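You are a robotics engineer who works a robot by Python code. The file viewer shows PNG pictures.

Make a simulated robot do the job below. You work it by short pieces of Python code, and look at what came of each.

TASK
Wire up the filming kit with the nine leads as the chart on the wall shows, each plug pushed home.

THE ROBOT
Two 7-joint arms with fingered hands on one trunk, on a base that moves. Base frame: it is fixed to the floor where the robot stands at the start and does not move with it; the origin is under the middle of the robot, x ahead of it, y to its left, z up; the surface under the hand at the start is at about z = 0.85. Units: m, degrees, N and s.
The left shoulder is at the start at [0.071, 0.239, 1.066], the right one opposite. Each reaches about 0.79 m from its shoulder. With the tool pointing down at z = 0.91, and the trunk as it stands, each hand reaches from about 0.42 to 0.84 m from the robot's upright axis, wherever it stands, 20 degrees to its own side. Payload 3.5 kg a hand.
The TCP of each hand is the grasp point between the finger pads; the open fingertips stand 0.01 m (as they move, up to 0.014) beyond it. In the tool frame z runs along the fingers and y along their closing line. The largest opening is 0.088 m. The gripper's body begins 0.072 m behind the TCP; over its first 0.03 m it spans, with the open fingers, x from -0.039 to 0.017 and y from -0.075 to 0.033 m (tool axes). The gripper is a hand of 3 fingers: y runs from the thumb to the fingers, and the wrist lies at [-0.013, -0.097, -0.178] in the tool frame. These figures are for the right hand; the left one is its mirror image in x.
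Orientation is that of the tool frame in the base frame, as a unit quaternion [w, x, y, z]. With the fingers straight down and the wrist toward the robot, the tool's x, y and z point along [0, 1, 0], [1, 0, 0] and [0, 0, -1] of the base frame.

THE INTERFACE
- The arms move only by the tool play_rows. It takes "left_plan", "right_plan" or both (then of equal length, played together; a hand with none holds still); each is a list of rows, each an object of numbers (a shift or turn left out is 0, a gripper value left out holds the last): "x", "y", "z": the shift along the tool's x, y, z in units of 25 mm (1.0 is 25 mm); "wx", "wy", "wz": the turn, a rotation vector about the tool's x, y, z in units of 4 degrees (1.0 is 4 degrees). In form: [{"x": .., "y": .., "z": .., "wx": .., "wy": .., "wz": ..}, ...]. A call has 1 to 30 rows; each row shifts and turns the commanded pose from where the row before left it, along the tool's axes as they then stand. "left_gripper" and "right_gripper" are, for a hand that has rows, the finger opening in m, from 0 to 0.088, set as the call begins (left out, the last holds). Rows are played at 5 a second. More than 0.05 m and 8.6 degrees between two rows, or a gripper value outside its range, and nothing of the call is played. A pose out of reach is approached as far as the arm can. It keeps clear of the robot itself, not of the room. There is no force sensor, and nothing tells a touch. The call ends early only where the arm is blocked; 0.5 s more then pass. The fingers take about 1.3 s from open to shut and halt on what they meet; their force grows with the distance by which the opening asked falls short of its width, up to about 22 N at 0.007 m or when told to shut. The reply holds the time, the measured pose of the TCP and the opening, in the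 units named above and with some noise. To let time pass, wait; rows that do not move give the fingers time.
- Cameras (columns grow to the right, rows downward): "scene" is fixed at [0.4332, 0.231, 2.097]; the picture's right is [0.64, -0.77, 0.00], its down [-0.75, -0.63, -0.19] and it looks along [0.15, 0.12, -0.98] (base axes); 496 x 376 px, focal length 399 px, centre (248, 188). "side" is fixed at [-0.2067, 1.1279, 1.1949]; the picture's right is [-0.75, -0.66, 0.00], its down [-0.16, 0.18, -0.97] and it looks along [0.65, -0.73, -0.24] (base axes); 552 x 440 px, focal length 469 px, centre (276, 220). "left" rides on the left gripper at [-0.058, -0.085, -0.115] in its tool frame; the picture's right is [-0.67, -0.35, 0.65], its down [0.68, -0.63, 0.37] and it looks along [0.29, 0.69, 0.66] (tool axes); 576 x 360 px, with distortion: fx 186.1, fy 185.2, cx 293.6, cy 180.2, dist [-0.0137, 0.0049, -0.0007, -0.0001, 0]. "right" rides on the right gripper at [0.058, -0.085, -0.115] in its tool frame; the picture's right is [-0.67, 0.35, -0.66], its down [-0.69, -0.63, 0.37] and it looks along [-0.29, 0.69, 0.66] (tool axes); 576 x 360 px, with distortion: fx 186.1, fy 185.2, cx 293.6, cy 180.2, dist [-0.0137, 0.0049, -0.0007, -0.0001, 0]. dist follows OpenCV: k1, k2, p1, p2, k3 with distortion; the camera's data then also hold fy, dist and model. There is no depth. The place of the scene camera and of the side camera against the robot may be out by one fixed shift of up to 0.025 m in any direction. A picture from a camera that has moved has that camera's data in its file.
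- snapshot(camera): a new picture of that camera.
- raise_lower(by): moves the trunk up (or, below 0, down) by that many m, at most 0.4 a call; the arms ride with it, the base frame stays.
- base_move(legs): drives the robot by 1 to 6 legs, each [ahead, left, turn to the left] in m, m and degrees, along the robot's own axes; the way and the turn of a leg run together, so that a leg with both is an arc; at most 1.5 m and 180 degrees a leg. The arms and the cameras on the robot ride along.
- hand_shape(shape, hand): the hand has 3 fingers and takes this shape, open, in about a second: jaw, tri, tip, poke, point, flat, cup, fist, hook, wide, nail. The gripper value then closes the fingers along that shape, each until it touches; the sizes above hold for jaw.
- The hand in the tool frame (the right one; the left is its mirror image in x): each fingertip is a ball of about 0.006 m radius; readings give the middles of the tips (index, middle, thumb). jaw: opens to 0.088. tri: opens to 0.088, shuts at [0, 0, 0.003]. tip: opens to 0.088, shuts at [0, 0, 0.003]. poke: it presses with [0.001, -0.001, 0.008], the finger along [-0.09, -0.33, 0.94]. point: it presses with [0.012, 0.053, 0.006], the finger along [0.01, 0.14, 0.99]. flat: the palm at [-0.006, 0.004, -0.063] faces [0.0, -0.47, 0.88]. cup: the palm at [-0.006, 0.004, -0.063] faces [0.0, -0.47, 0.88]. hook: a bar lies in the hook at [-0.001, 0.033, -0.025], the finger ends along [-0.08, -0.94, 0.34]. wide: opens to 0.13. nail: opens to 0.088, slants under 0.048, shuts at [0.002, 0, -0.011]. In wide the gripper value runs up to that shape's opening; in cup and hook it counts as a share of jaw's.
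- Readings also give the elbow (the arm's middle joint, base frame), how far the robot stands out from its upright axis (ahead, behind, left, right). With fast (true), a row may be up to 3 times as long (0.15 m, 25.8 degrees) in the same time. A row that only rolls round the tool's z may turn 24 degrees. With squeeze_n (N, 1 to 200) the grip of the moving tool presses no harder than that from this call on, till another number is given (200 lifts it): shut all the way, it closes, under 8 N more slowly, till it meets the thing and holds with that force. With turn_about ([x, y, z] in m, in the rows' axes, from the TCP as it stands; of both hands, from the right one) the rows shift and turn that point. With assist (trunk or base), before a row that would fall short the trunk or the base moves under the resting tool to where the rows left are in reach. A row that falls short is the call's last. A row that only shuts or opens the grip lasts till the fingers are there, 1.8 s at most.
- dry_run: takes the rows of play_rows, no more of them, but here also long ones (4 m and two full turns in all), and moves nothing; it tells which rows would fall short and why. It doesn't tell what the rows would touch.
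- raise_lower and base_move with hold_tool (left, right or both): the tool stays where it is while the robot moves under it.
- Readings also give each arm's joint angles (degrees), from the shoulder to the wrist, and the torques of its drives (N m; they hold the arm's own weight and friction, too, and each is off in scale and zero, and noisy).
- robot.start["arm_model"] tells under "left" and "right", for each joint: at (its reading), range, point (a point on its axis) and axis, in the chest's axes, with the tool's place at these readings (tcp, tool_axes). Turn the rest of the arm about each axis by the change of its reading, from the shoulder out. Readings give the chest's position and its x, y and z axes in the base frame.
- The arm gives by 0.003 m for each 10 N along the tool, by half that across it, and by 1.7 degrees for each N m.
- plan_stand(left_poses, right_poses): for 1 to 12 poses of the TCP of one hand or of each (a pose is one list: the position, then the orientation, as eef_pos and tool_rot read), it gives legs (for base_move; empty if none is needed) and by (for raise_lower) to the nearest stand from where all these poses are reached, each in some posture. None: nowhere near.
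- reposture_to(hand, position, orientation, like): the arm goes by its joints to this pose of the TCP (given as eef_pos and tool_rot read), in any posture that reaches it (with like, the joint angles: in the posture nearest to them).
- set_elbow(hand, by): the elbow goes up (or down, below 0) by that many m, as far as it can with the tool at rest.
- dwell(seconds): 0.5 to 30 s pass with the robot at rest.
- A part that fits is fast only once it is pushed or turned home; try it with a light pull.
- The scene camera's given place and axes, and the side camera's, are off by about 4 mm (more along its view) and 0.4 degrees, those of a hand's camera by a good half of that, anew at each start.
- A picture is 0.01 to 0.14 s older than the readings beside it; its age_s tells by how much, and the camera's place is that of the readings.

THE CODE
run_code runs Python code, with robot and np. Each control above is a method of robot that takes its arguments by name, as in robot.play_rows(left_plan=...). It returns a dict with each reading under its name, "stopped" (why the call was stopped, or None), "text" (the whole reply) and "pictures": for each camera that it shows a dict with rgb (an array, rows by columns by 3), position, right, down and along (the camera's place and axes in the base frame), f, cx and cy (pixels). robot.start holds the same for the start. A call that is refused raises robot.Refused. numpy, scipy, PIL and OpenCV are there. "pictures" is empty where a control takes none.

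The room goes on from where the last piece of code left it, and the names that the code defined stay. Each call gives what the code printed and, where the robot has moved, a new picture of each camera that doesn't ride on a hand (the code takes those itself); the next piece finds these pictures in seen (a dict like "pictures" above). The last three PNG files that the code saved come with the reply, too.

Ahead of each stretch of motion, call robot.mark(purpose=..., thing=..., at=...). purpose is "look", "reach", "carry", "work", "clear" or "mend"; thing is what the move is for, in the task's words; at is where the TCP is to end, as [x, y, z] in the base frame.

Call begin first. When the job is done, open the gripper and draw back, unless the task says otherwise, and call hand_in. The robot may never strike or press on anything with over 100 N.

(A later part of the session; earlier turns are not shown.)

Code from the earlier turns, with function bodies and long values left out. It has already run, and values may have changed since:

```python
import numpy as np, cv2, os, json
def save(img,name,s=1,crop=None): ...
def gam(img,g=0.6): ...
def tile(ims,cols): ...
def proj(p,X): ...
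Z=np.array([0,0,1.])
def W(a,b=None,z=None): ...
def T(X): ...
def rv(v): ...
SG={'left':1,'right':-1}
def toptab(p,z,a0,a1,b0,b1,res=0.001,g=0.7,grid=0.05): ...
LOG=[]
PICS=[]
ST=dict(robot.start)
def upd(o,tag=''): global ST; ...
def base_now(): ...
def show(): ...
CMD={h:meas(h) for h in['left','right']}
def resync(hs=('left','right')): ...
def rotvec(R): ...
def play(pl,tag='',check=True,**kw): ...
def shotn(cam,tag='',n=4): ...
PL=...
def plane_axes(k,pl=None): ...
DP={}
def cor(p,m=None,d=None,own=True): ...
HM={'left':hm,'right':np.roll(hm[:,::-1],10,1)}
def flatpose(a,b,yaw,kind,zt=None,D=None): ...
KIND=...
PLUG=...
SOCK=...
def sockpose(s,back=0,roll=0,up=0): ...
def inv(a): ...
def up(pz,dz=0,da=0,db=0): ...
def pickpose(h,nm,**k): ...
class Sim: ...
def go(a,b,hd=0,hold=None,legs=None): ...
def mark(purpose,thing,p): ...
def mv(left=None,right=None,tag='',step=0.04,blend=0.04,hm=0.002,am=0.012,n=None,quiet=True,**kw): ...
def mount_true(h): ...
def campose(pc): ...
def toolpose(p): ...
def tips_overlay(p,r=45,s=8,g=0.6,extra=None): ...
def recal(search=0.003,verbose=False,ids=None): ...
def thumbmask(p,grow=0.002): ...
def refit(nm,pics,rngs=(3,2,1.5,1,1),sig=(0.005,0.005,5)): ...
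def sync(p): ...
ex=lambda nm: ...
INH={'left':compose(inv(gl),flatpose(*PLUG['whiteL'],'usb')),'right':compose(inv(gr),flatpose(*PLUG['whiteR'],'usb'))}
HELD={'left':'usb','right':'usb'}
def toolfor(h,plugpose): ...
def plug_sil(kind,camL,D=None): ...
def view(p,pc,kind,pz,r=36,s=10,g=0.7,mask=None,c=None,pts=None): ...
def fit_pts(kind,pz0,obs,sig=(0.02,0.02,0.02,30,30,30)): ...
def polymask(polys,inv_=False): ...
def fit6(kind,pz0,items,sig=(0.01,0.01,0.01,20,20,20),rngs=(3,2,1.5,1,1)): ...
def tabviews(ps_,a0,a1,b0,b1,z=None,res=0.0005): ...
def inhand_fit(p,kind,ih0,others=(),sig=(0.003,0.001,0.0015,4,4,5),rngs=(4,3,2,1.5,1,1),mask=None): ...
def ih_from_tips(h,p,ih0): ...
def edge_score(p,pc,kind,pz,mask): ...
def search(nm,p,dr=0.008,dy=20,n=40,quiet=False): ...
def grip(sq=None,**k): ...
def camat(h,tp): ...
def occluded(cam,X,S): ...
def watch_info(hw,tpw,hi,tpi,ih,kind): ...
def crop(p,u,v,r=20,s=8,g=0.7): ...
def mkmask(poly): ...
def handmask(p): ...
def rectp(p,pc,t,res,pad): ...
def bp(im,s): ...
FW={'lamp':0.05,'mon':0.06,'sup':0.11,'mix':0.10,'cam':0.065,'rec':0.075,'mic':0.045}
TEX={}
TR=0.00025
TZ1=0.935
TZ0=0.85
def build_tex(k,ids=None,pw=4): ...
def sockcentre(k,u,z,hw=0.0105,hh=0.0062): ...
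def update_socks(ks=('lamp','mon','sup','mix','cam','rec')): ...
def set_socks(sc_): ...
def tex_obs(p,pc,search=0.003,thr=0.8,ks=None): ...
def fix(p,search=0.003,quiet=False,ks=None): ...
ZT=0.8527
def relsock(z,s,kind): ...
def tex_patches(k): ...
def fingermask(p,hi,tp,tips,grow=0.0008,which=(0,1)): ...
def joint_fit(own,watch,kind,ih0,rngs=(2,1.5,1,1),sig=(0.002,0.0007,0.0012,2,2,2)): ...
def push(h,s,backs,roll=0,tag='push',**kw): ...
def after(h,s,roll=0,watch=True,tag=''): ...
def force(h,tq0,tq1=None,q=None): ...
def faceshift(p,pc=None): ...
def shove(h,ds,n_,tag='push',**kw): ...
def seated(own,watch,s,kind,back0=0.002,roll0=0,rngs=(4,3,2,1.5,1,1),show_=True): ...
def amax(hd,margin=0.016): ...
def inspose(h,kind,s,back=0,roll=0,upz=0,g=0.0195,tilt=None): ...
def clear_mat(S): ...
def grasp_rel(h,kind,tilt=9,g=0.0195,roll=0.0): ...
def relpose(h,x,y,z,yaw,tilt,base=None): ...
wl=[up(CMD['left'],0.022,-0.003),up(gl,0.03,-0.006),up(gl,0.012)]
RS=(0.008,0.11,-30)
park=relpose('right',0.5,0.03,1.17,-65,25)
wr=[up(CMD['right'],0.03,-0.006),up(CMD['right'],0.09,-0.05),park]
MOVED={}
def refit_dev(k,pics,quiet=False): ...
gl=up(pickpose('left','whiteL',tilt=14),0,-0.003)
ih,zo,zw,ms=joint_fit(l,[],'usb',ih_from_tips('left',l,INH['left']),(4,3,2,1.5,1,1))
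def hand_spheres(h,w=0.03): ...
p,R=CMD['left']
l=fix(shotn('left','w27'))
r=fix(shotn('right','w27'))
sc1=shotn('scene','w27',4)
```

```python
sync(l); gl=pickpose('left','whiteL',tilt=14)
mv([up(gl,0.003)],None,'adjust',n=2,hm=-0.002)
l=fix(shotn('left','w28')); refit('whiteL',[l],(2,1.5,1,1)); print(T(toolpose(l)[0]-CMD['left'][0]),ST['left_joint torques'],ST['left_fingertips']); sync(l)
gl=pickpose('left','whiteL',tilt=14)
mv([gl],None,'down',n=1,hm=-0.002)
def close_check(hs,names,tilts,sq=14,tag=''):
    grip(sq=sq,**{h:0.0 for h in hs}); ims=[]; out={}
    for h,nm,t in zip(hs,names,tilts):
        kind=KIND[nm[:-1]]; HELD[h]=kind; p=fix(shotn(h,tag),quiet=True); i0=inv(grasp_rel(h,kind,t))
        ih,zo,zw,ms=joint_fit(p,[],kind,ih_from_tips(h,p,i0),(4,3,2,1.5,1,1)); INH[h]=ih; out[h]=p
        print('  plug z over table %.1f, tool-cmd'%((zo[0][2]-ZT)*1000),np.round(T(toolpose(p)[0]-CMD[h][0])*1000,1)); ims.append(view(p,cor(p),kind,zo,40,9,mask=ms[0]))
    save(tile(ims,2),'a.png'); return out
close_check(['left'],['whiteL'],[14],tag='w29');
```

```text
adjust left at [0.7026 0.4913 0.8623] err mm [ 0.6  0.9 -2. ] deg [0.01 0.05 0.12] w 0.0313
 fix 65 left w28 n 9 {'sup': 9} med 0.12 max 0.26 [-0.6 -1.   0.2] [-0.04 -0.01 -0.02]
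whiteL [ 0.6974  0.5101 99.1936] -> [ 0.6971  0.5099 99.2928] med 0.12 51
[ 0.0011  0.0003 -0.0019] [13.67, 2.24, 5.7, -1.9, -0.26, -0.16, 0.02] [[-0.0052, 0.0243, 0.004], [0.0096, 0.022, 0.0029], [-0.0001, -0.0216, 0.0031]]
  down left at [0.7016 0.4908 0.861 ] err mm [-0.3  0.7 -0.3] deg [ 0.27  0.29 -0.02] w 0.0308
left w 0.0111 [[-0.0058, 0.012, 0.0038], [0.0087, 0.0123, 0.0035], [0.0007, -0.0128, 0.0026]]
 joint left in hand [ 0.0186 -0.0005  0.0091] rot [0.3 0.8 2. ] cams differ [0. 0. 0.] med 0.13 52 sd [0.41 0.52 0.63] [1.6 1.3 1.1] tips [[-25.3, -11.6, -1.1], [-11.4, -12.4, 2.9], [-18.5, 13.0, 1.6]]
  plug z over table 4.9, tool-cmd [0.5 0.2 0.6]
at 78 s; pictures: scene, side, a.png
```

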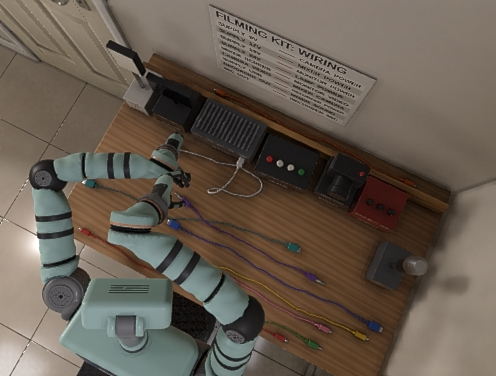

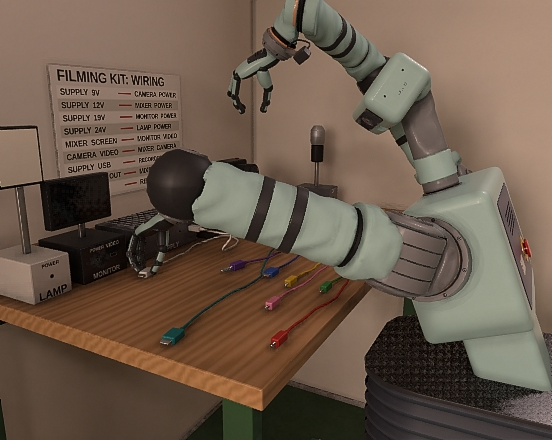

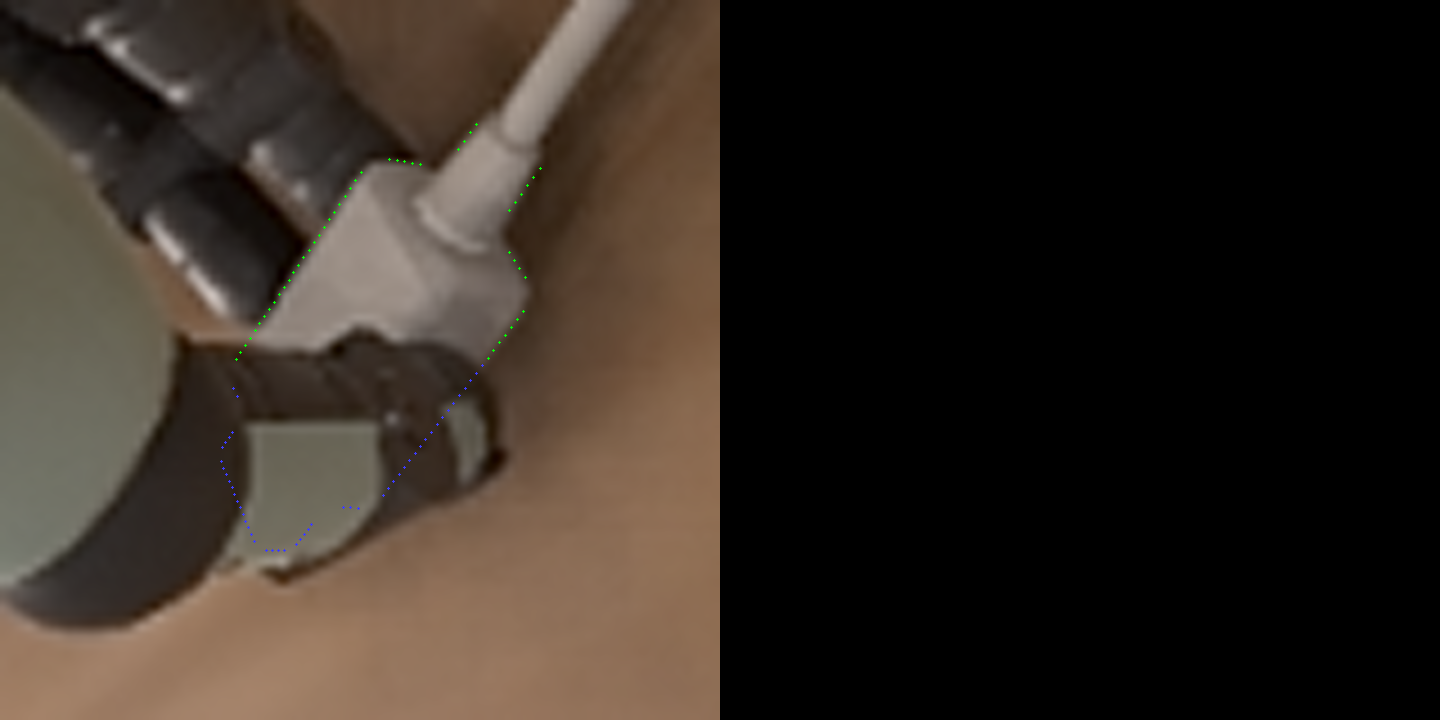

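```python
import inspect
show()
print([m for m in dir(Sim) if not m.startswith('__')])
```

```text
t 77.9 base [0.056 0.295 0.1  ] trunk [-0.071, 0.383] chest [0.1464 0.2933 0.9748] bow 22.2 out [0.689, 0.265, 0.456, 0.29]
left [0.702  0.4909 0.861 ] w 0.0111 elbow [0.446  0.6766 1.0802] q [124.7, 63.8, -93.3, 101.9, 98.0, -98.1, 102.3]
right [0.5566 0.3274 1.1706] w 0.0271 elbow [0.3754 0.0786 1.2416] q [165.4, 36.3, -84.2, 73.8, 140.1, -120.9, 78.7]
['_begin', '_end', '_step', 'ch', 'copy', 'elbow', 'go', 'move']
at 78 s; pictures: none, as the robot has not moved
```

```python
sc=shotn('scene','now',3); sd=shotn('side','now',3)
save(tile([cv2.resize(gam(sc,0.8),None,fx=2,fy=2,interpolation=cv2.INTER_CUBIC)],1),'a.png')
save(cv2.resize(gam(sd,0.8),None,fx=2,fy=2,interpolation=cv2.INTER_CUBIC),'b.png')
s=Sim(); s.quiet=False
s.move(left=[up(CMD['left'],0.04,-0.01), relpose('left',0.57,0.22,1.0,30,14)],tag='lift')
s.go(*RS)
s.move(left=[toolfor('left',sockpose('rec POWER',0.06,0,0.025)),toolfor('left',sockpose('rec POWER',0.02,0,0.0))],tag='appr')
s.move(left=[toolfor('left',sockpose('rec POWER',0.0,0,0.0))],tag='ins')
print(INH['left'][0], np.round(rotvec(INH['left'][1]),1))
```

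```text
lift | arms apart 83
   l lim 31(j5) q4 102 sv 0.103 hand 22 idx3/mon arm 97 shoulder/table q [121  89 -68 106 133 -81   8] el [0.35 0.77 1.09]
base[  0.008   0.11  -30.     -0.079] | arms apart 162
   l lim 31(j5) q4 106 sv 0.103 hand 113 mid/mix arm 71 shoulder/table q [121  89 -68 106 133 -81   8] el [0.5  0.38 1.09]
   r lim 5(j1) q4 74 sv 0.094 hand 203 mid3/michead arm 64 elbow/rwall q [ 165   37  -84   74  140 -121   79] el [ 0.17 -0.23  1.24]
appr | arms apart 136
   l lim 33(j5) q4 73 sv 0.079 hand 25 mid/rec arm 26 flange/lens q [111  61 -71  73 121 -69 -11] el [0.55 0.24 1.03]
ins | arms apart 199
   l lim 41(j5) q4 66 sv 0.074 hand 5 mid/rec arm 8 flange/lens q [111  58 -70  66 123 -71 -16] el [0.55 0.23 1.03]
[ 0.0186 -0.0005  0.0091] [-177.9    3.   -23. ]
at 78 s; pictures: a.png, b.png
```

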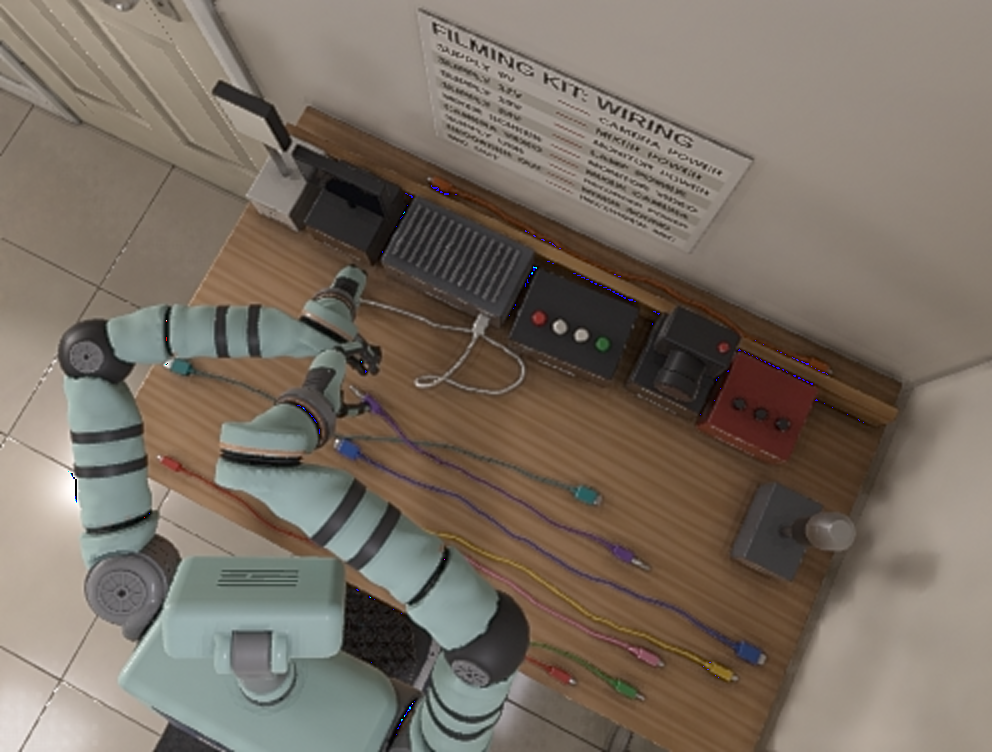

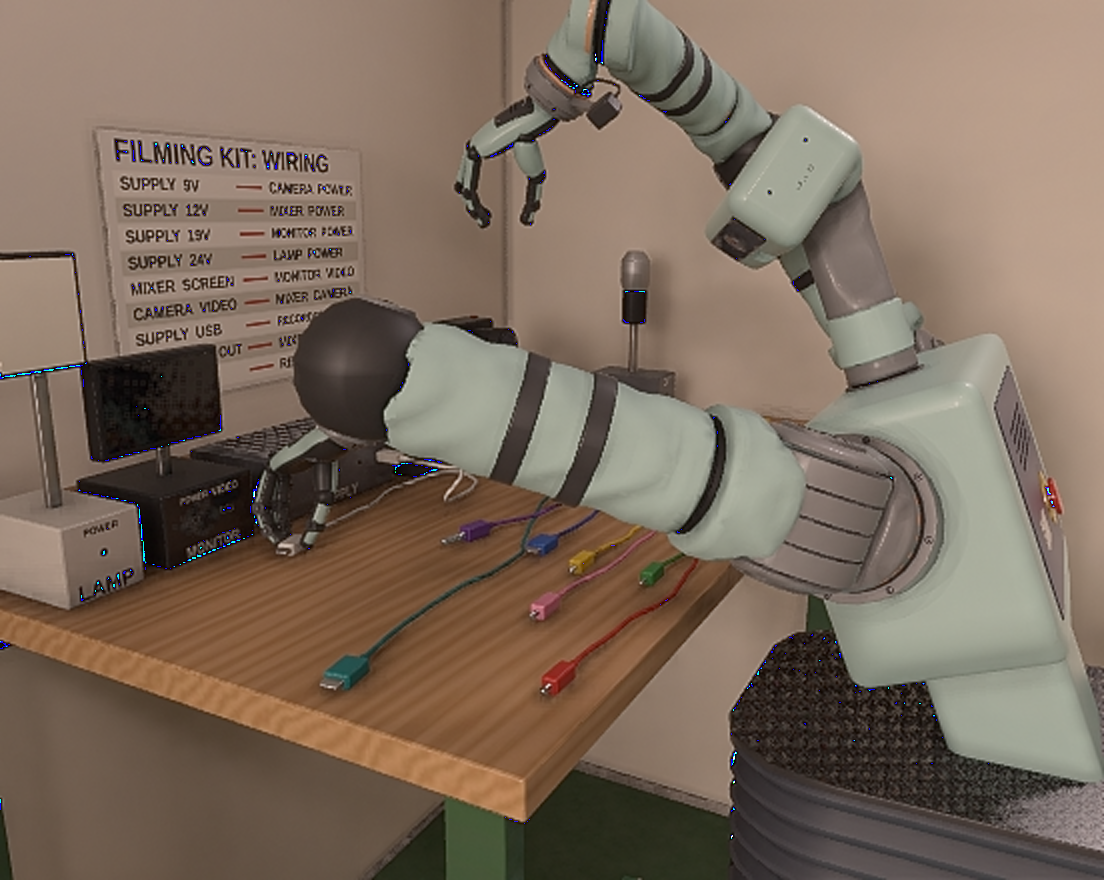

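```python
_save0=save
def save(img,name,s=1,crop=None):
    if isinstance(img,dict): img=img['rgb']
    _save0(np.clip(img,0,255),name,s,crop)
mark('carry','white lead: plug to RECORDER POWER',toolfor('left',sockpose('rec POWER',0.02))[0])
mv(left=[up(CMD['left'],0.04,-0.01), relpose('left',0.57,0.22,1.0,30,14)],tag='lift')
p=fix(shotn('left','white lifted',3))
ih,zo,zw,ms=joint_fit(p,[],'usb',INH['left'],(4,3,2,1.5,1,1))
save(tile([view(p,cor(p),'usb',zo,40,9,mask=ms[0]),cv2.resize(gam(p),None,fx=1.5,fy=1.5)],2),'a.png')
print(ST['left_width'])
```

```text
lift left at [0.6265 0.5147 0.9997] err mm [ 1.1 -1.7 -0.3] deg [ 0.17  0.15 -0.11] w 0.0102
 fix 69 left white lifted n 31 {'mix': 3, 'sup': 18, 'lamp': 10} med 0.09 max 0.30 [-1.   0.2  0.4] [0.09 0.03 0.01]
 joint left in hand [ 0.0183 -0.0005  0.0095] rot [0.1 0.  0.8] cams differ [0. 0. 0.] med 0.12 52 sd [0.41 0.53 0.63] [1.6 1.3 1.1] tips [[-25.3, -11.3, -0.6], [-10.1, -12.1, 4.7], [-18.4, 13.5, 2.3]]
0.0102
at 82 s; pictures: scene, side, a.png
```

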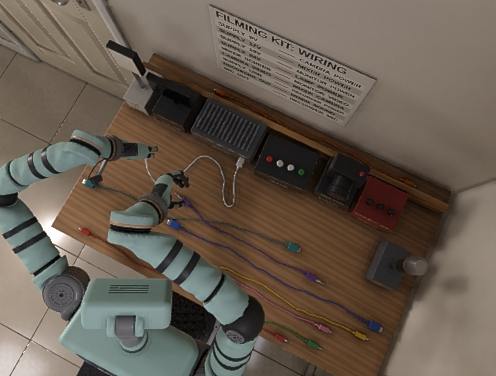

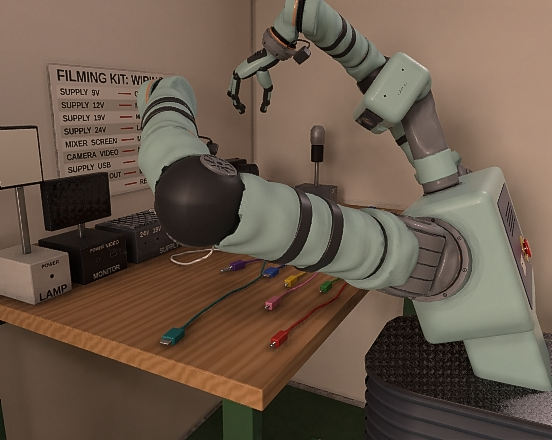

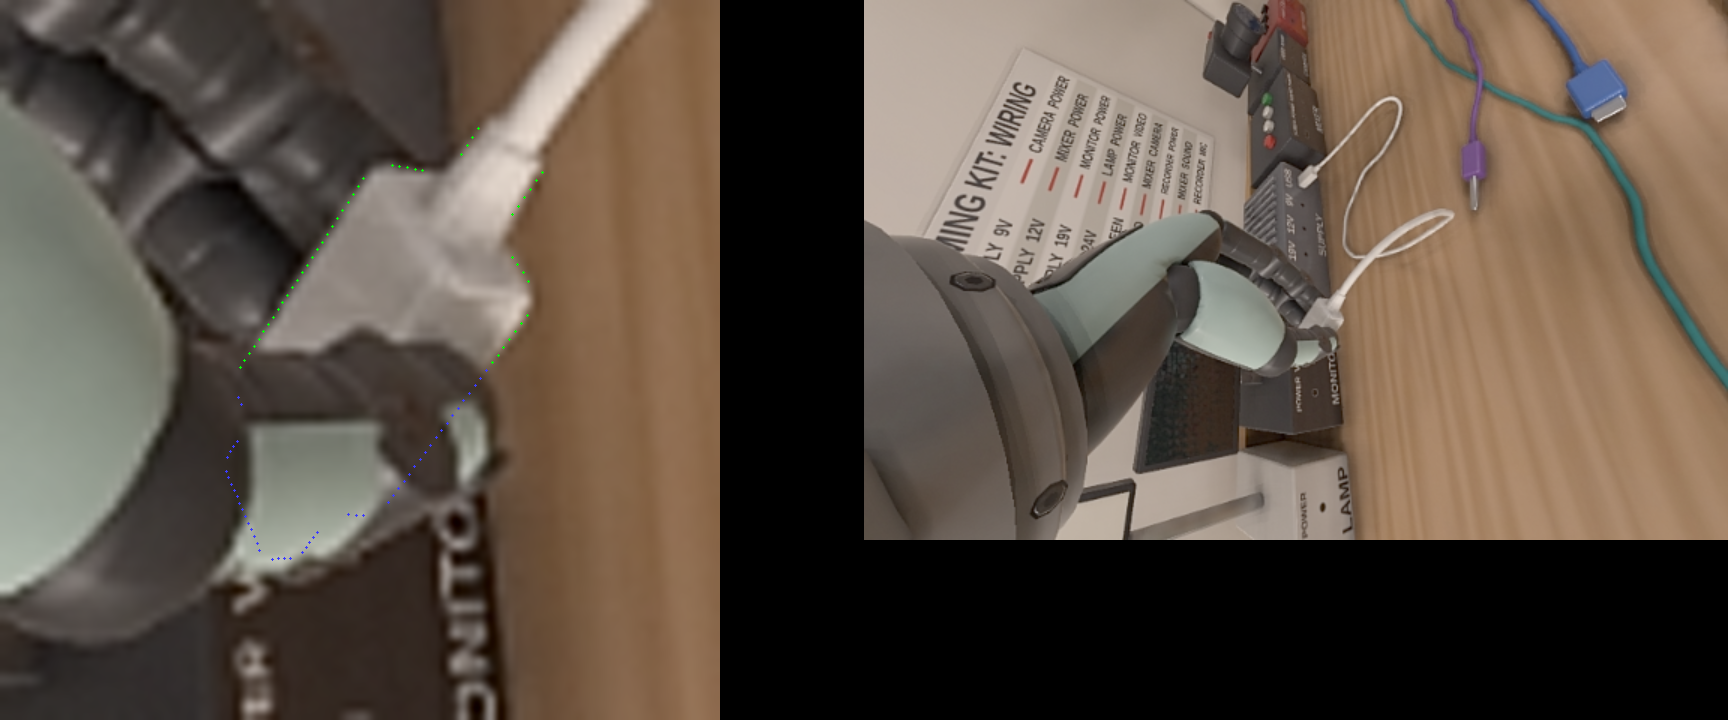

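```python
for tag,o in LOG[-30:]:
    print('%-10s t %.1f'%(tag,o.get('time',0)),'L',o.get('left_width'),np.round(np.array(o.get('left_fingertips'))*1000,1).tolist(),'R',o.get('right_width'),np.round(np.array(o.get('right_fingertips'))*1000,1).tolist())
print(list(LOG[-1][1].keys()))
```

```text
grip       t 0.0 L 0.0337 [[-4.8, 22.6, 3.8], [9.3, 23.1, 4.5], [-0.7, -23.5, 3.1]] R 0.0334 [[4.8, 23.0, 3.6], [-9.0, 24.1, 4.2], [-0.3, -23.1, 2.0]]
down       t 0.0 L 0.0337 [[-4.8, 22.6, 3.8], [9.3, 23.1, 4.5], [-0.7, -23.5, 3.1]] R 0.0334 [[4.8, 23.0, 3.6], [-9.0, 24.1, 4.2], [-0.3, -23.1, 2.0]]
grip       t 0.0 L 0.0337 [[-4.8, 22.6, 3.8], [9.3, 23.1, 4.5], [-0.7, -23.5, 3.1]] R 0.0118 [[5.9, 10.8, 3.1], [-9.2, 11.7, 4.0], [-0.2, -13.3, 1.7]]
carry      t 0.0 L 0.0337 [[-4.8, 22.6, 3.8], [9.3, 23.1, 4.5], [-0.7, -23.5, 3.1]] R 0.0112 [[5.7, 10.2, 2.6], [-9.0, 11.3, 2.8], [-0.2, -13.3, 1.7]]
approach   t 0.0 L 0.0337 [[-4.8, 22.6, 3.8], [9.3, 23.1, 4.5], [-0.7, -23.5, 3.1]] R 0.0112 [[5.7, 10.2, 2.6], [-9.0, 11.3, 2.8], [-0.2, -13.3, 1.7]]
approach   t 0.0 L 0.0337 [[-4.8, 22.6, 3.8], [9.3, 23.1, 4.5], [-0.7, -23.5, 3.1]] R 0.0107 [[4.2, 9.5, 2.8], [-8.8, 9.8, 3.7], [1.2, -14.3, 2.8]]
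push       t 0.0 L 0.0337 [[-4.8, 22.6, 3.8], [9.3, 23.1, 4.5], [-0.7, -23.5, 3.1]] R 0.0113 [[4.1, 10.8, 3.3], [-8.6, 10.3, 3.9], [1.5, -12.6, 2.1]]
push       t 0.0 L 0.0337 [[-4.8, 22.6, 3.8], [9.3, 23.1, 4.5], [-0.7, -23.5, 3.1]] R 0.0098 [[9.8, 8.0, 2.7], [-7.7, 10.4, 2.6], [0.7, -14.3, 2.2]]
push       t 0.0 L 0.0337 [[-4.8, 22.6, 3.8], [9.3, 23.1, 4.5], [-0.7, -23.5, 3.1]] R 0.01 [[6.9, 9.1, 1.6], [-7.8, 9.3, 3.5], [0.4, -15.1, 1.8]]
grip       t 0.0 L 0.0336 [[-4.8, 22.6, 3.8], [9.3, 23.1, 4.5], [-0.7, -23.5, 3.1]] R 0.028 [[5.2, 20.6, 3.0], [-9.7, 20.0, 2.8], [0.2, -20.7, 1.2]]
regrip     t 0.0 L 0.0336 [[-4.8, 22.6, 3.8], [9.3, 23.1, 4.5], [-0.7, -23.5, 3.1]] R 0.028 [[5.2, 20.6, 3.0], [-9.7, 20.0, 2.8], [0.2, -20.7, 1.2]]
grip       t 0.0 L 0.0336 [[-4.8, 22.6, 3.8], [9.3, 23.1, 4.5], [-0.7, -23.5, 3.1]] R 0.011 [[4.9, 8.2, 5.0], [-10.1, 9.0, 3.8], [0.7, -16.9, 2.3]]
push       t 0.0 L 0.0336 [[-4.8, 22.6, 3.8], [9.3, 23.1, 4.5], [-0.7, -23.5, 3.1]] R 0.0103 [[5.2, 9.2, 3.9], [-7.4, 8.2, 3.1], [2.8, -16.2, 2.1]]
push       t 0.0 L 0.0336 [[-4.8, 22.6, 3.8], [9.3, 23.1, 4.5], [-0.7, -23.5, 3.1]] R 0.0093 [[4.2, 8.7, 4.1], [-8.7, 8.9, 3.8], [3.7, -15.1, 2.2]]
pull       t 0.0 L 0.0336 [[-4.8, 22.6, 3.8], [9.3, 23.1, 4.5], [-0.7, -23.5, 3.1]] R 0.01 [[3.5, 7.4, 4.6], [-8.7, 9.2, 2.9], [-2.3, -16.6, 1.3]]
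grip       t 0.0 L 0.0336 [[-4.8, 22.6, 3.8], [9.3, 23.1, 4.5], [-0.7, -23.5, 3.1]] R 0.0262 [[5.5, 19.1, 3.6], [-8.8, 19.1, 3.9], [-1.0, -20.7, 1.7]]
regrip     t 0.0 L 0.0336 [[-4.8, 22.6, 3.8], [9.3, 23.1, 4.5], [-0.7, -23.5, 3.1]] R 0.0257 [[5.5, 19.1, 3.6], [-8.8, 19.1, 3.9], [0.0, -20.1, 2.0]]
grip       t 0.0 L 0.0336 [[-4.8, 22.6, 3.8], [9.3, 23.1, 4.5], [-0.7, -23.5, 3.1]] R 0.013 [[4.5, 8.7, 3.5], [-8.3, 10.5, 3.1], [-0.5, -14.9, 1.7]]
push       t 0.0 L 0.0336 [[-4.8, 22.6, 3.8], [9.3, 23.1, 4.5], [-0.7, -23.5, 3.1]] R 0.0111 [[5.6, 9.4, 3.5], [-8.3, 10.5, 3.1], [3.8, -13.9, 2.5]]
ease       t 0.0 L 0.0336 [[-4.8, 22.6, 3.8], [9.3, 23.1, 4.5], [-0.7, -23.5, 3.1]] R 0.0098 [[6.2, 9.0, 2.8], [-8.3, 10.5, 3.1], [0.1, -13.6, 1.6]]
grip       t 0.0 L 0.0336 [[-4.8, 22.6, 3.8], [9.3, 23.1, 4.5], [-0.7, -23.5, 3.1]] R 0.0267 [[5.2, 20.1, 2.9], [-8.0, 20.3, 2.8], [0.2, -21.7, 3.6]]
over       t 0.0 L 0.026 [[-4.6, 19.3, 2.9], [9.5, 17.3, 2.9], [-0.8, -19.8, 1.9]] R 0.0271 [[5.2, 20.1, 2.9], [-8.0, 20.3, 2.8], [0.2, -21.7, 3.6]]
down       t 0.0 L 0.026 [[-4.6, 19.3, 2.9], [10.3, 17.7, 2.9], [-0.8, -19.8, 1.9]] R 0.0271 [[5.2, 20.1, 2.9], [-8.0, 20.3, 2.8], [0.2, -21.7, 3.6]]
grip       t 0.0 L 0.0124 [[-5.0, 9.2, 3.5], [8.3, 8.5, 1.7], [-0.2, -19.0, 2.5]] R 0.0271 [[5.2, 20.1, 2.9], [-8.0, 20.3, 2.8], [0.2, -21.7, 3.6]]
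draw clear t 0.0 L 0.0107 [[-5.8, 9.7, 2.8], [11.1, 8.5, 2.4], [1.0, -14.8, 2.2]] R 0.0271 [[5.2, 20.1, 2.9], [-8.0, 20.3, 2.8], [0.2, -21.7, 3.6]]
grip       t 0.0 L 0.0322 [[-3.5, 25.0, 2.5], [9.6, 22.0, 2.9], [-0.5, -23.1, 3.3]] R 0.0271 [[5.2, 20.1, 2.9], [-8.0, 20.3, 2.8], [0.2, -21.7, 3.6]]
adjust     t 0.0 L 0.0313 [[-5.2, 24.3, 4.0], [9.6, 22.0, 2.9], [-0.1, -21.6, 3.1]] R 0.0271 [[5.2, 20.1, 2.9], [-8.0, 20.3, 2.8], [0.2, -21.7, 3.6]]
down       t 0.0 L 0.0308 [[-5.4, 21.6, 4.3], [9.6, 22.0, 2.9], [-0.1, -21.6, 3.1]] R 0.0271 [[5.2, 20.1, 2.9], [-8.0, 20.3, 2.8], [0.2, -21.7, 3.6]]
grip       t 0.0 L 0.0111 [[-5.8, 12.0, 3.8], [8.7, 12.3, 3.5], [0.7, -12.8, 2.6]] R 0.0271 [[5.2, 20.1, 2.9], [-8.0, 20.3, 2.8], [0.2, -21.7, 3.6]]
lift       t 0.0 L 0.0102 [[-5.8, 12.0, 3.8], [10.3, 12.1, 2.6], [0.5, -13.1, 2.3]] R 0.0271 [[5.2, 20.1, 2.9], [-8.0, 20.3, 2.8], [0.2, -21.7, 3.6]]
['stopped', 'text', 'clock', 'left_eef_pos', 'left_tool_rot', 'left_width', 'left_shape', 'left_fingertips', 'left_joint angles', 'left_joint torques', 'left_elbow', 'right_eef_pos', 'right_tool_rot', 'right_width', 'right_shape', 'right_fingertips', 'right_joint angles', 'right_joint torques', 'right_elbow', "left joints allow a turn about the tool's z of", 'trunk travel left (down, up)', 'robot x, y, heading', 'stands out', 'chest position', 'chest axes']
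at 82 s; pictures: none, as the robot has not moved
```

```python
INH['left']=ih
go(*RS); show()
p=fix(shotn('left','white at RS',4)); pr=fix(shotn('right','parked RS',4))
ih,zo,zw,ms=joint_fit(p,[],'usb',INH['left'],(4,3,2,1.5,1,1))
save(tile([view(p,cor(p),'usb',zo,40,9,mask=ms[0]),cv2.resize(gam(p),None,fx=1.5,fy=1.5)],2),'a.png')
save(gam(pr),'b.png',2)
print(ST['left_width'],ST['left_fingertips'])
```

```text
STOPPED: stopped in leg 1: the robot was blocked (the scanner: something stands in the base's way); the commanded pose is now the measured one
t 86.4 base [  0.05    0.203 -13.8  ] trunk [-0.072, 0.383] chest [0.1354 0.1856 0.9747] bow 22.2 out [0.601, 0.258, 0.545, 0.29]
left [0.6537 0.2849 1.0005] w 0.0102 elbow [0.4467 0.5979 1.0843] q [121.2, 88.8, -68.4, 106.2, 132.9, -80.7, 7.8]
right [0.5425 0.1185 1.1706] w 0.0271 elbow [ 0.3072 -0.0777  1.239 ] q [165.3, 36.4, -84.1, 73.9, 140.0, -120.8, 78.7]
 fix 70 left white at RS n 32 {'mix': 13, 'sup': 18, 'cam': 1} med 0.09 max 0.73 [ 1.1  1.3 -0.1] [ 0.04 -0.01  0.12]
 fix 71 right parked RS n 36 {'mix': 20, 'sup': 5, 'cam': 11} med 0.16 max 0.74 [-0.2 -1.2  0.2] [-0.05 -0.02 -0.  ]
 joint left in hand [ 0.0182 -0.0006  0.0094] rot [-0.2  0.1 -0.1] cams differ [0. 0. 0.] med 0.13 52 sd [0.41 0.53 0.63] [1.6 1.3 1.1] tips [[-25.2, -11.5, -0.7], [-9.9, -12.3, 4.5], [-18.3, 13.3, 2.3]]
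0.0102 [[-0.0058, 0.012, 0.0038], [0.0103, 0.0121, 0.0026], [0.0005, -0.0131, 0.0023]]
at 86 s; pictures: scene, side, a.png, b.png
```

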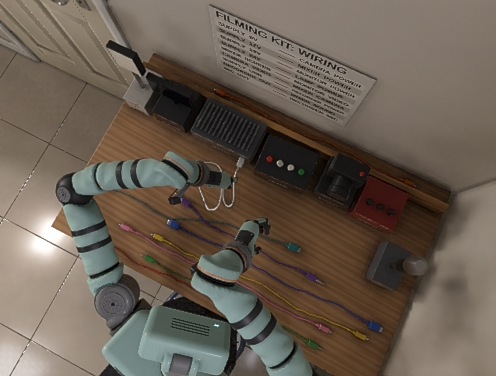

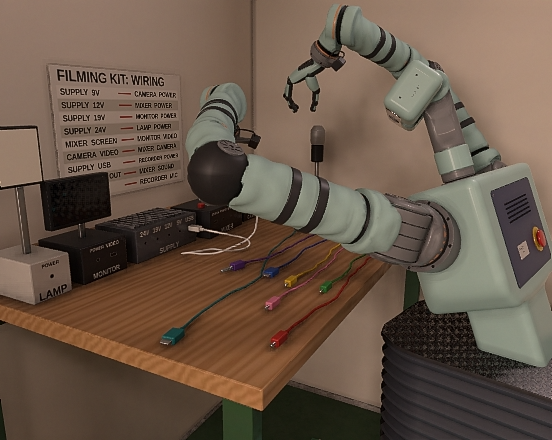

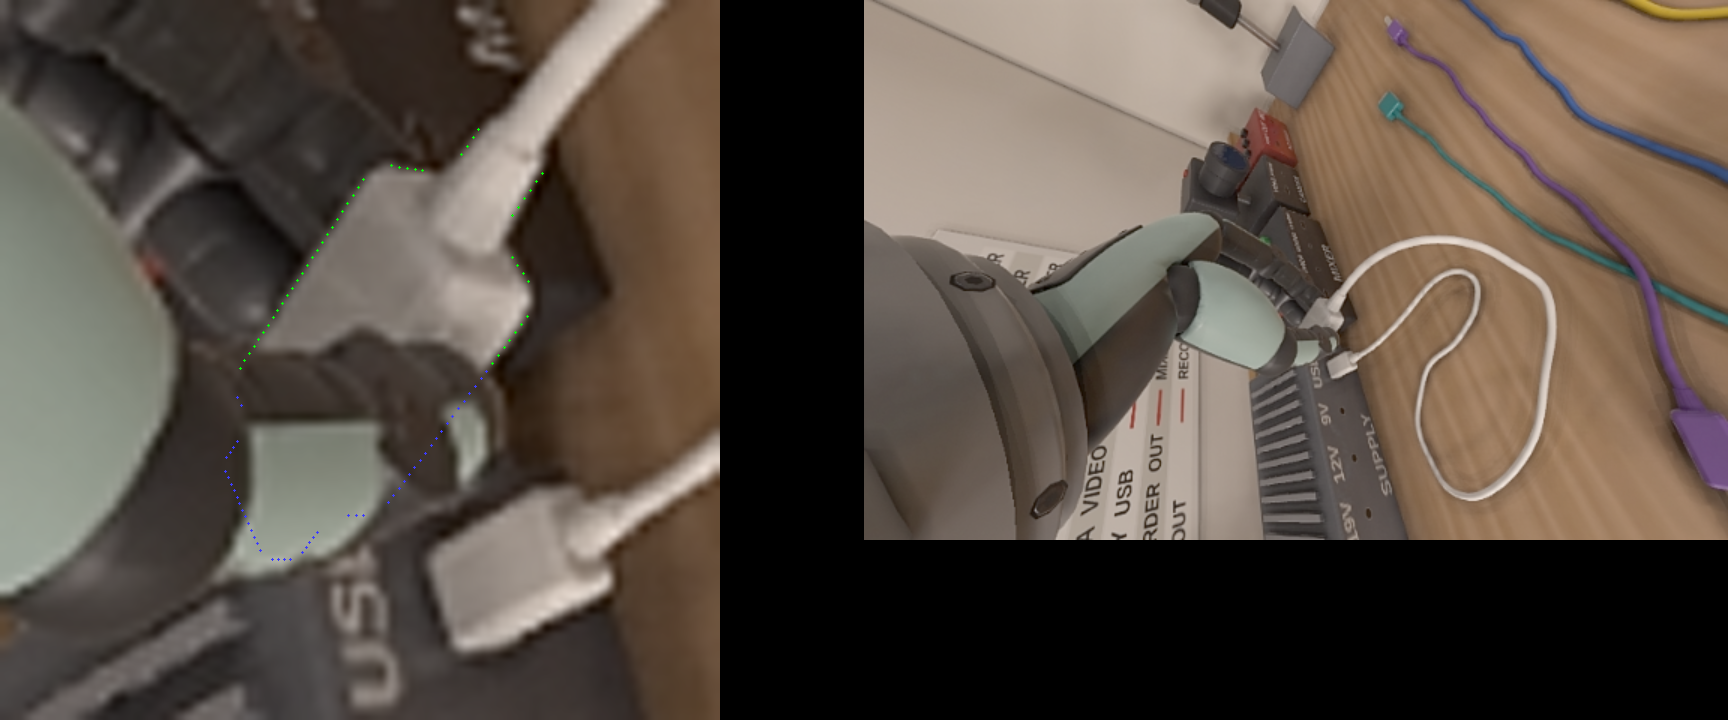

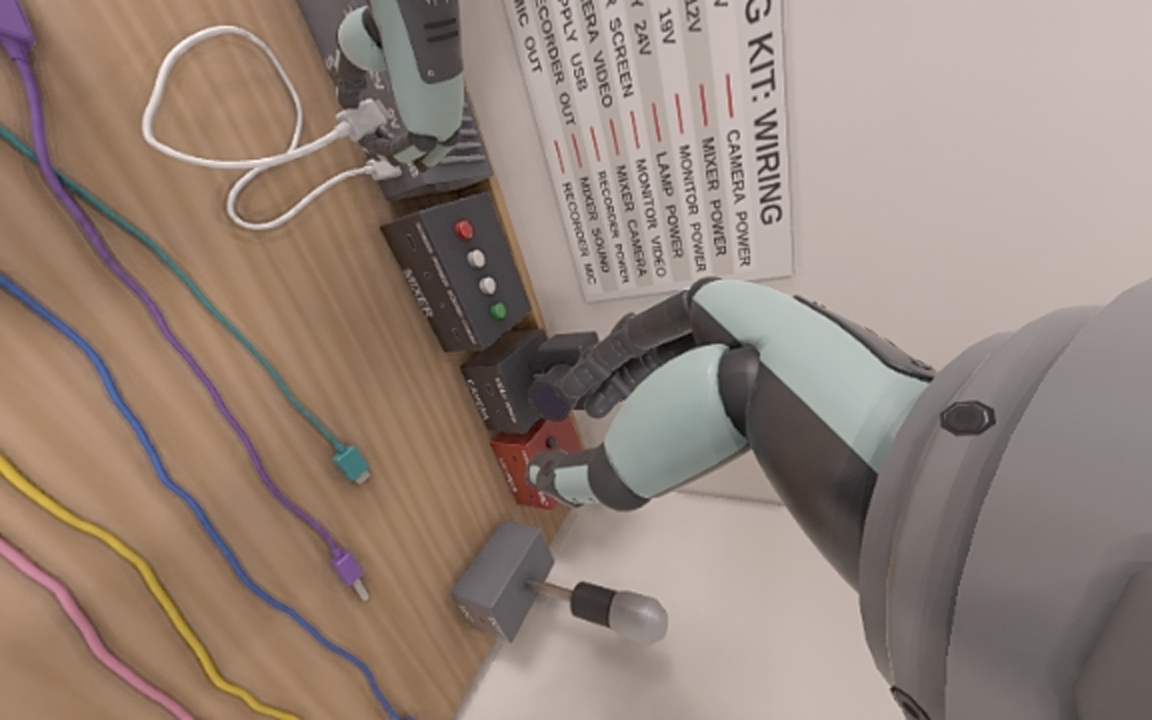

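```python
def arc_pts(b0,b1,n=12):
    d=rv([0,0,-b0[2]])@np.array([b1[0]-b0[0],b1[1]-b0[1],0]); th=np.radians(b1[2]-b0[2])
    Vf=lambda th: np.eye(2) if abs(th)<1e-6 else np.array([[np.sin(th),-(1-np.cos(th))],[1-np.cos(th),np.sin(th)]])/th
    u=np.linalg.solve(Vf(th),d[:2]); pts=[]
    for t in np.linspace(0,1,n+1)[1:]:
        v=rv([0,0,b0[2]])@np.r_[Vf(th*t)@(u*t),0]; pts.append([b0[0]+v[0],b0[1]+v[1],b0[2]+np.degrees(th*t)])
    return [float(u[0]),float(u[1]),float(np.degrees(th))],np.array(pts)
def legs_to(a,b,hd,b0=None,margin=0.013):
    b0=np.array(b0 if b0 is not None else base_now(),float); b1=np.array([a,b,hd],float)
    ex=lambda P:np.array([p[0]-amax(p[2],margin) for p in P]); e0=max(ex([b0])[0],0)
    l,P=arc_pts(b0,b1)
    if (ex(P)<=e0*(1-np.linspace(0,1,13)[1:]*2).clip(0)+1e-4).all(): return [l]
    for back in np.arange(0,0.12,0.004):
        for f in(0.5,0.35,0.65):
            m=b0+(b1-b0)*f; m[0]-=back; l1,P1=arc_pts(b0,m); l2,P2=arc_pts(m,b1)
            if (ex(P1)<=e0*(1-np.linspace(0,1,13)[1:]*1.3).clip(0)+1e-4).all() and (ex(P2)<=1e-4).all(): return [l1,l2]
    raise RuntimeError('no way')
def go(a,b,hd=0,hold=None,legs=None):
    kw={} if hold is None else dict(hold_tool=hold)
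    legs=legs or legs_to(a,b,hd); print('legs',np.round(legs,3).tolist())
    o=upd(robot.base_move(legs=legs,**kw),'base'); resync(); return o
go(*RS); show()
p=fix(shotn('left','white at RS',4)); pr=fix(shotn('right','parked RS',4))
ih,zo,zw,ms=joint_fit(p,[],'usb',INH['left'],(4,3,2,1.5,1,1))
save(tile([view(p,cor(p),'usb',zo,40,9,mask=ms[0]),cv2.resize(gam(p),None,fx=1.5,fy=1.5)],2),'a.png')
save(gam(pr),'b.png',2)
print(ST['left_width'],ST['left_fingertips'])
```

```text
legs [[-0.021, -0.056, -8.1], [0.016, -0.044, -8.1]]
t 88.7 base [  0.008   0.109 -29.6  ] trunk [-0.072, 0.382] chest [0.0845 0.0689 0.9746] bow 22.2 out [0.6, 0.261, 0.546, 0.289]
left [0.6098 0.0227 0.9992] w 0.0102 elbow [0.4982 0.3784 1.0853] q [121.2, 88.9, -68.4, 106.2, 132.9, -80.7, 7.7]
right [ 0.4568 -0.1059  1.1705] w 0.0271 elbow [ 0.174  -0.2269  1.2388] q [165.4, 36.3, -84.2, 73.9, 140.0, -120.8, 78.7]
 fix 72 left white at RS n 7 {'mix': 2, 'cam': 5} med 0.08 max 0.21 [ 1.   1.6 -0.6] [0.06 0.   0.06]
 fix 73 right parked RS n 25 {'mix': 1, 'cam': 7, 'rec': 17} med 0.15 max 0.61 [-0.2 -0.6  0.6] [-0.05 -0.03 -0.03]
 joint left in hand [ 0.0185 -0.0004  0.0095] rot [ 0.2 -0.4  0.2] cams differ [0. 0. 0.] med 0.13 52 sd [0.4  0.53 0.64] [1.6 1.3 1.1] tips [[-25.6, -11.1, -0.4], [-10.3, -12.0, 4.8], [-18.5, 13.7, 2.4]]
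0.0102 [[-0.0058, 0.012, 0.0038], [0.0103, 0.0121, 0.0026], [0.0005, -0.0131, 0.0023]]
at 89 s; pictures: scene, side, a.png, b.png
```

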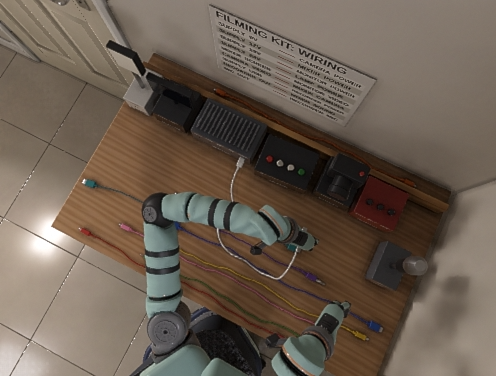

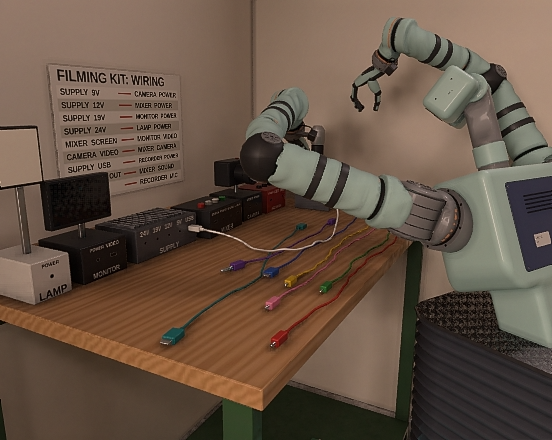

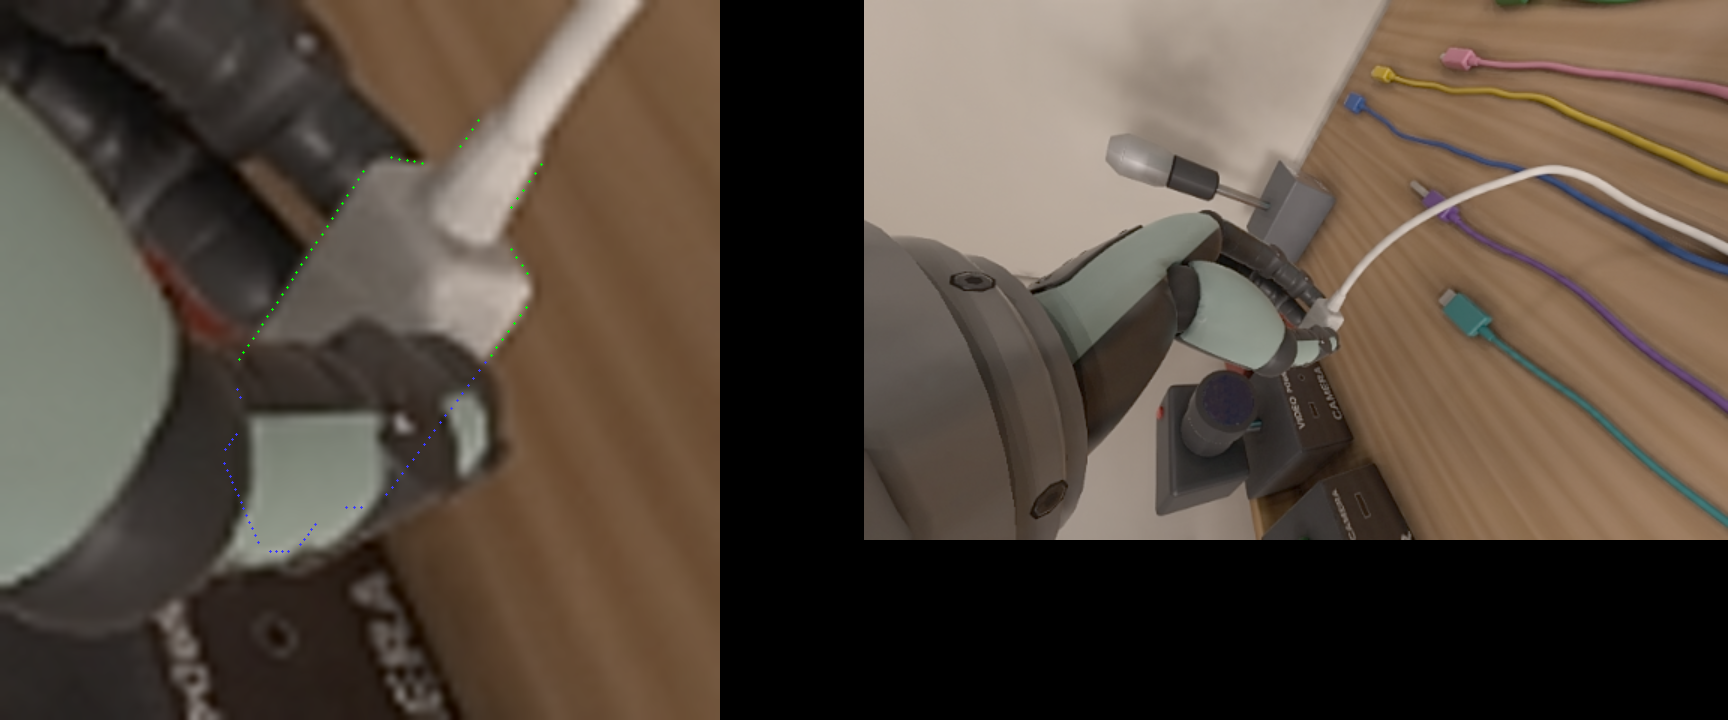

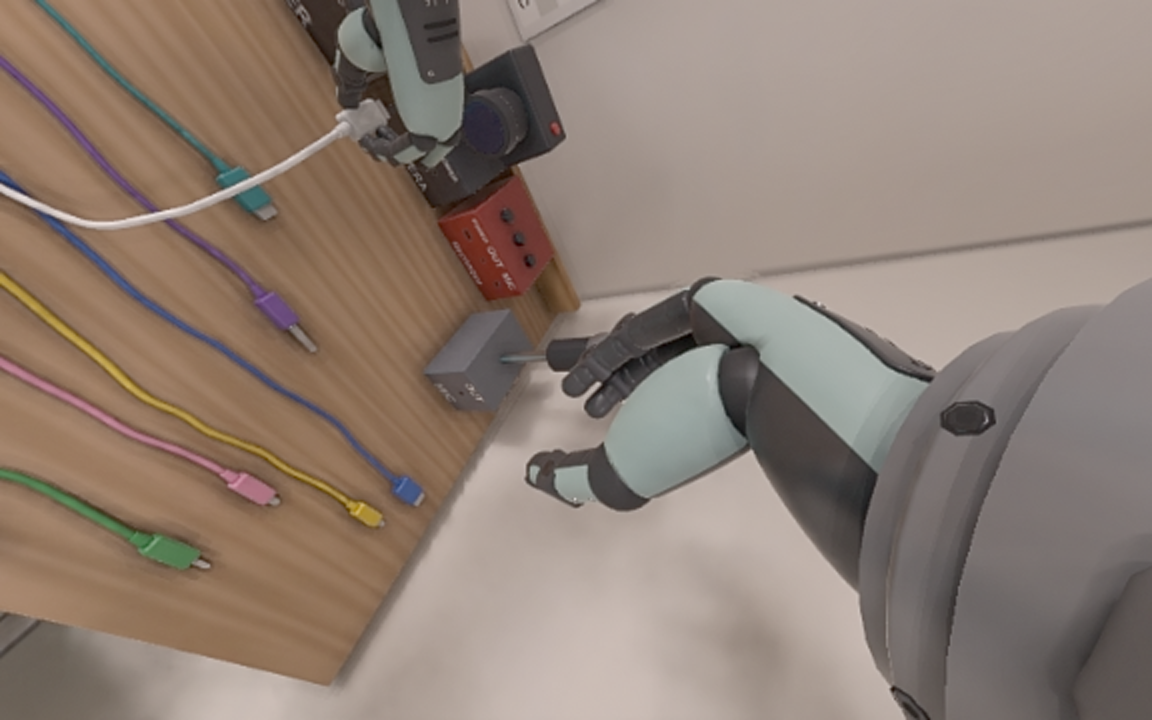

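```python
INH['left']=ih
def sockvis(h,tp,s):
    pc=camat(h,tp); X=sockpose(s)[0]; uv=proj(pc,X)[0]; v=X-pc['position']
    if not(0<=uv[0]<576 and 0<=uv[1]<360): return 'out'
    dt=cv2.distanceTransform((HM[h]==0).astype(np.uint8),cv2.DIST_L2,3)[int(uv[1]),int(uv[0])]
    return '%d,%d d%.2f free%.0fpx'%(uv[0],uv[1],np.linalg.norm(v),dt)
def offp(s,back,upz=0,lat=0,roll=0,yaw=0):
    p,R=sockpose(s,back,roll,upz); U=plane_axes(SOCK[s][0])[1]; return p+U*lat,rv([0,0,yaw])@R
for back in(0.09,0.06,0.04,0.02):
  for upz in(0,0.02,0.05):
    print(back,upz,[sockvis('left',toolfor('left',offp('rec POWER',back,upz,lat)),'rec POWER') for lat in(0.04,0.02,0,-0.02)])
save(np.clip(TEX['rec']*2+128,0,255),'a.png',1)
print(TR,TZ0,TZ1,FW)
```

```text
0.09 0 ['247,254 d0.25 free0px', '250,269 d0.24 free7px', '254,286 d0.23 free21px', '258,306 d0.22 free36px']
0.09 0.02 ['262,253 d0.26 free0px', '266,268 d0.25 free0px', '270,284 d0.24 free11px', '276,303 d0.23 free25px']
0.09 0.05 ['281,252 d0.27 free0px', '286,266 d0.26 free0px', '292,281 d0.26 free0px', '298,298 d0.25 free11px']
0.06 0 ['256,238 d0.23 free0px', '261,253 d0.22 free0px', '266,270 d0.21 free1px', '271,290 d0.20 free16px']
0.06 0.02 ['272,238 d0.24 free0px', '277,252 d0.23 free0px', '282,268 d0.22 free0px', '289,287 d0.21 free4px']
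0.06 0.05 ['292,238 d0.25 free0px', '298,251 d0.24 free0px', '304,266 d0.24 free0px', '312,283 d0.23 free0px']
0.04 0 ['263,226 d0.21 free0px', '268,241 d0.20 free0px', '274,258 d0.19 free0px', '281,278 d0.18 free0px']
0.04 0.02 ['279,227 d0.22 free0px', '285,241 d0.21 free0px', '291,257 d0.20 free0px', '299,276 d0.20 free0px']
0.04 0.05 ['299,228 d0.24 free0px', '306,241 d0.23 free0px', '313,256 d0.22 free0px', '322,273 d0.22 free0px']
0.02 0 ['271,213 d0.20 free0px', '277,227 d0.19 free0px', '283,244 d0.18 free0px', '291,265 d0.17 free0px']
0.02 0.02 ['287,214 d0.21 free0px', '293,228 d0.20 free0px', '301,244 d0.19 free0px', '310,263 d0.18 free0px']
0.02 0.05 ['307,216 d0.23 free0px', '314,229 d0.22 free0px', '323,244 d0.21 free0px', '333,261 d0.20 free0px']
0.00025 0.85 0.935 {'lamp': 0.05, 'mon': 0.06, 'sup': 0.11, 'mix': 0.1, 'cam': 0.065, 'rec': 0.075, 'mic': 0.045}
at 89 s; pictures: a.png
```

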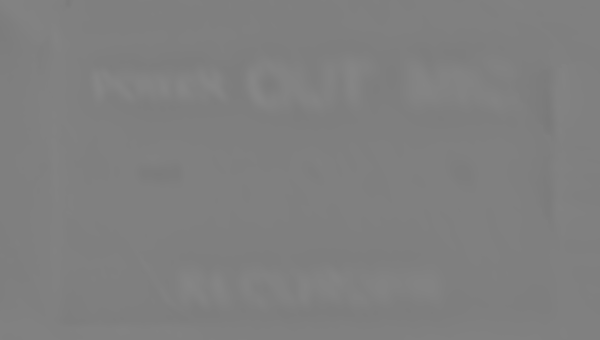

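```python
mv(left=[toolfor('left',offp('rec POWER',0.115,0.04,0.01)),toolfor('left',offp('rec POWER',0.085,0.0,-0.004))],tag='approach')
p=fix(shotn('left','rec 85',8)); pr=fix(shotn('right','parked RS',6))
ih,zo,zw,ms=joint_fit(p,[],'usb',INH['left'],(4,3,2,1.5,1,1))
save(gam(p),'a.png',2.5); save(gam(pr),'b.png',2)
faceshift(p)
```

```text
approach left at [ 0.6502 -0.1172  0.8967] err mm [-0.8 -1.7  0.4] deg [-0.06 -0.04  0.15] w 0.0117
 fix 74 left rec 85 n 3 {'rec': 3} med 0.39 max 0.49 [ 0.7  1.9 -0.6] [0.01 0.02 0.06]
 fix 75 right parked RS n 12 {'mix': 1, 'cam': 7, 'rec': 4} med 0.11 max 0.36 [-0.2  0.3  0.3] [ 0.02 -0.    0.02]
 joint left in hand [ 0.0185 -0.0006  0.0097] rot [-0.4  0.1  0.2] cams differ [0. 0. 0.] med 0.16 48 sd [0.42 0.54 0.64] [1.7 1.3 1.1] tips [[-24.6, -10.4, 1.2], [-10.8, -11.4, 3.8], [-20.5, 14.0, 1.9]]
   74 rec [-2.83  0.39] 3
at 91 s; pictures: scene, side, a.png, b.png
```

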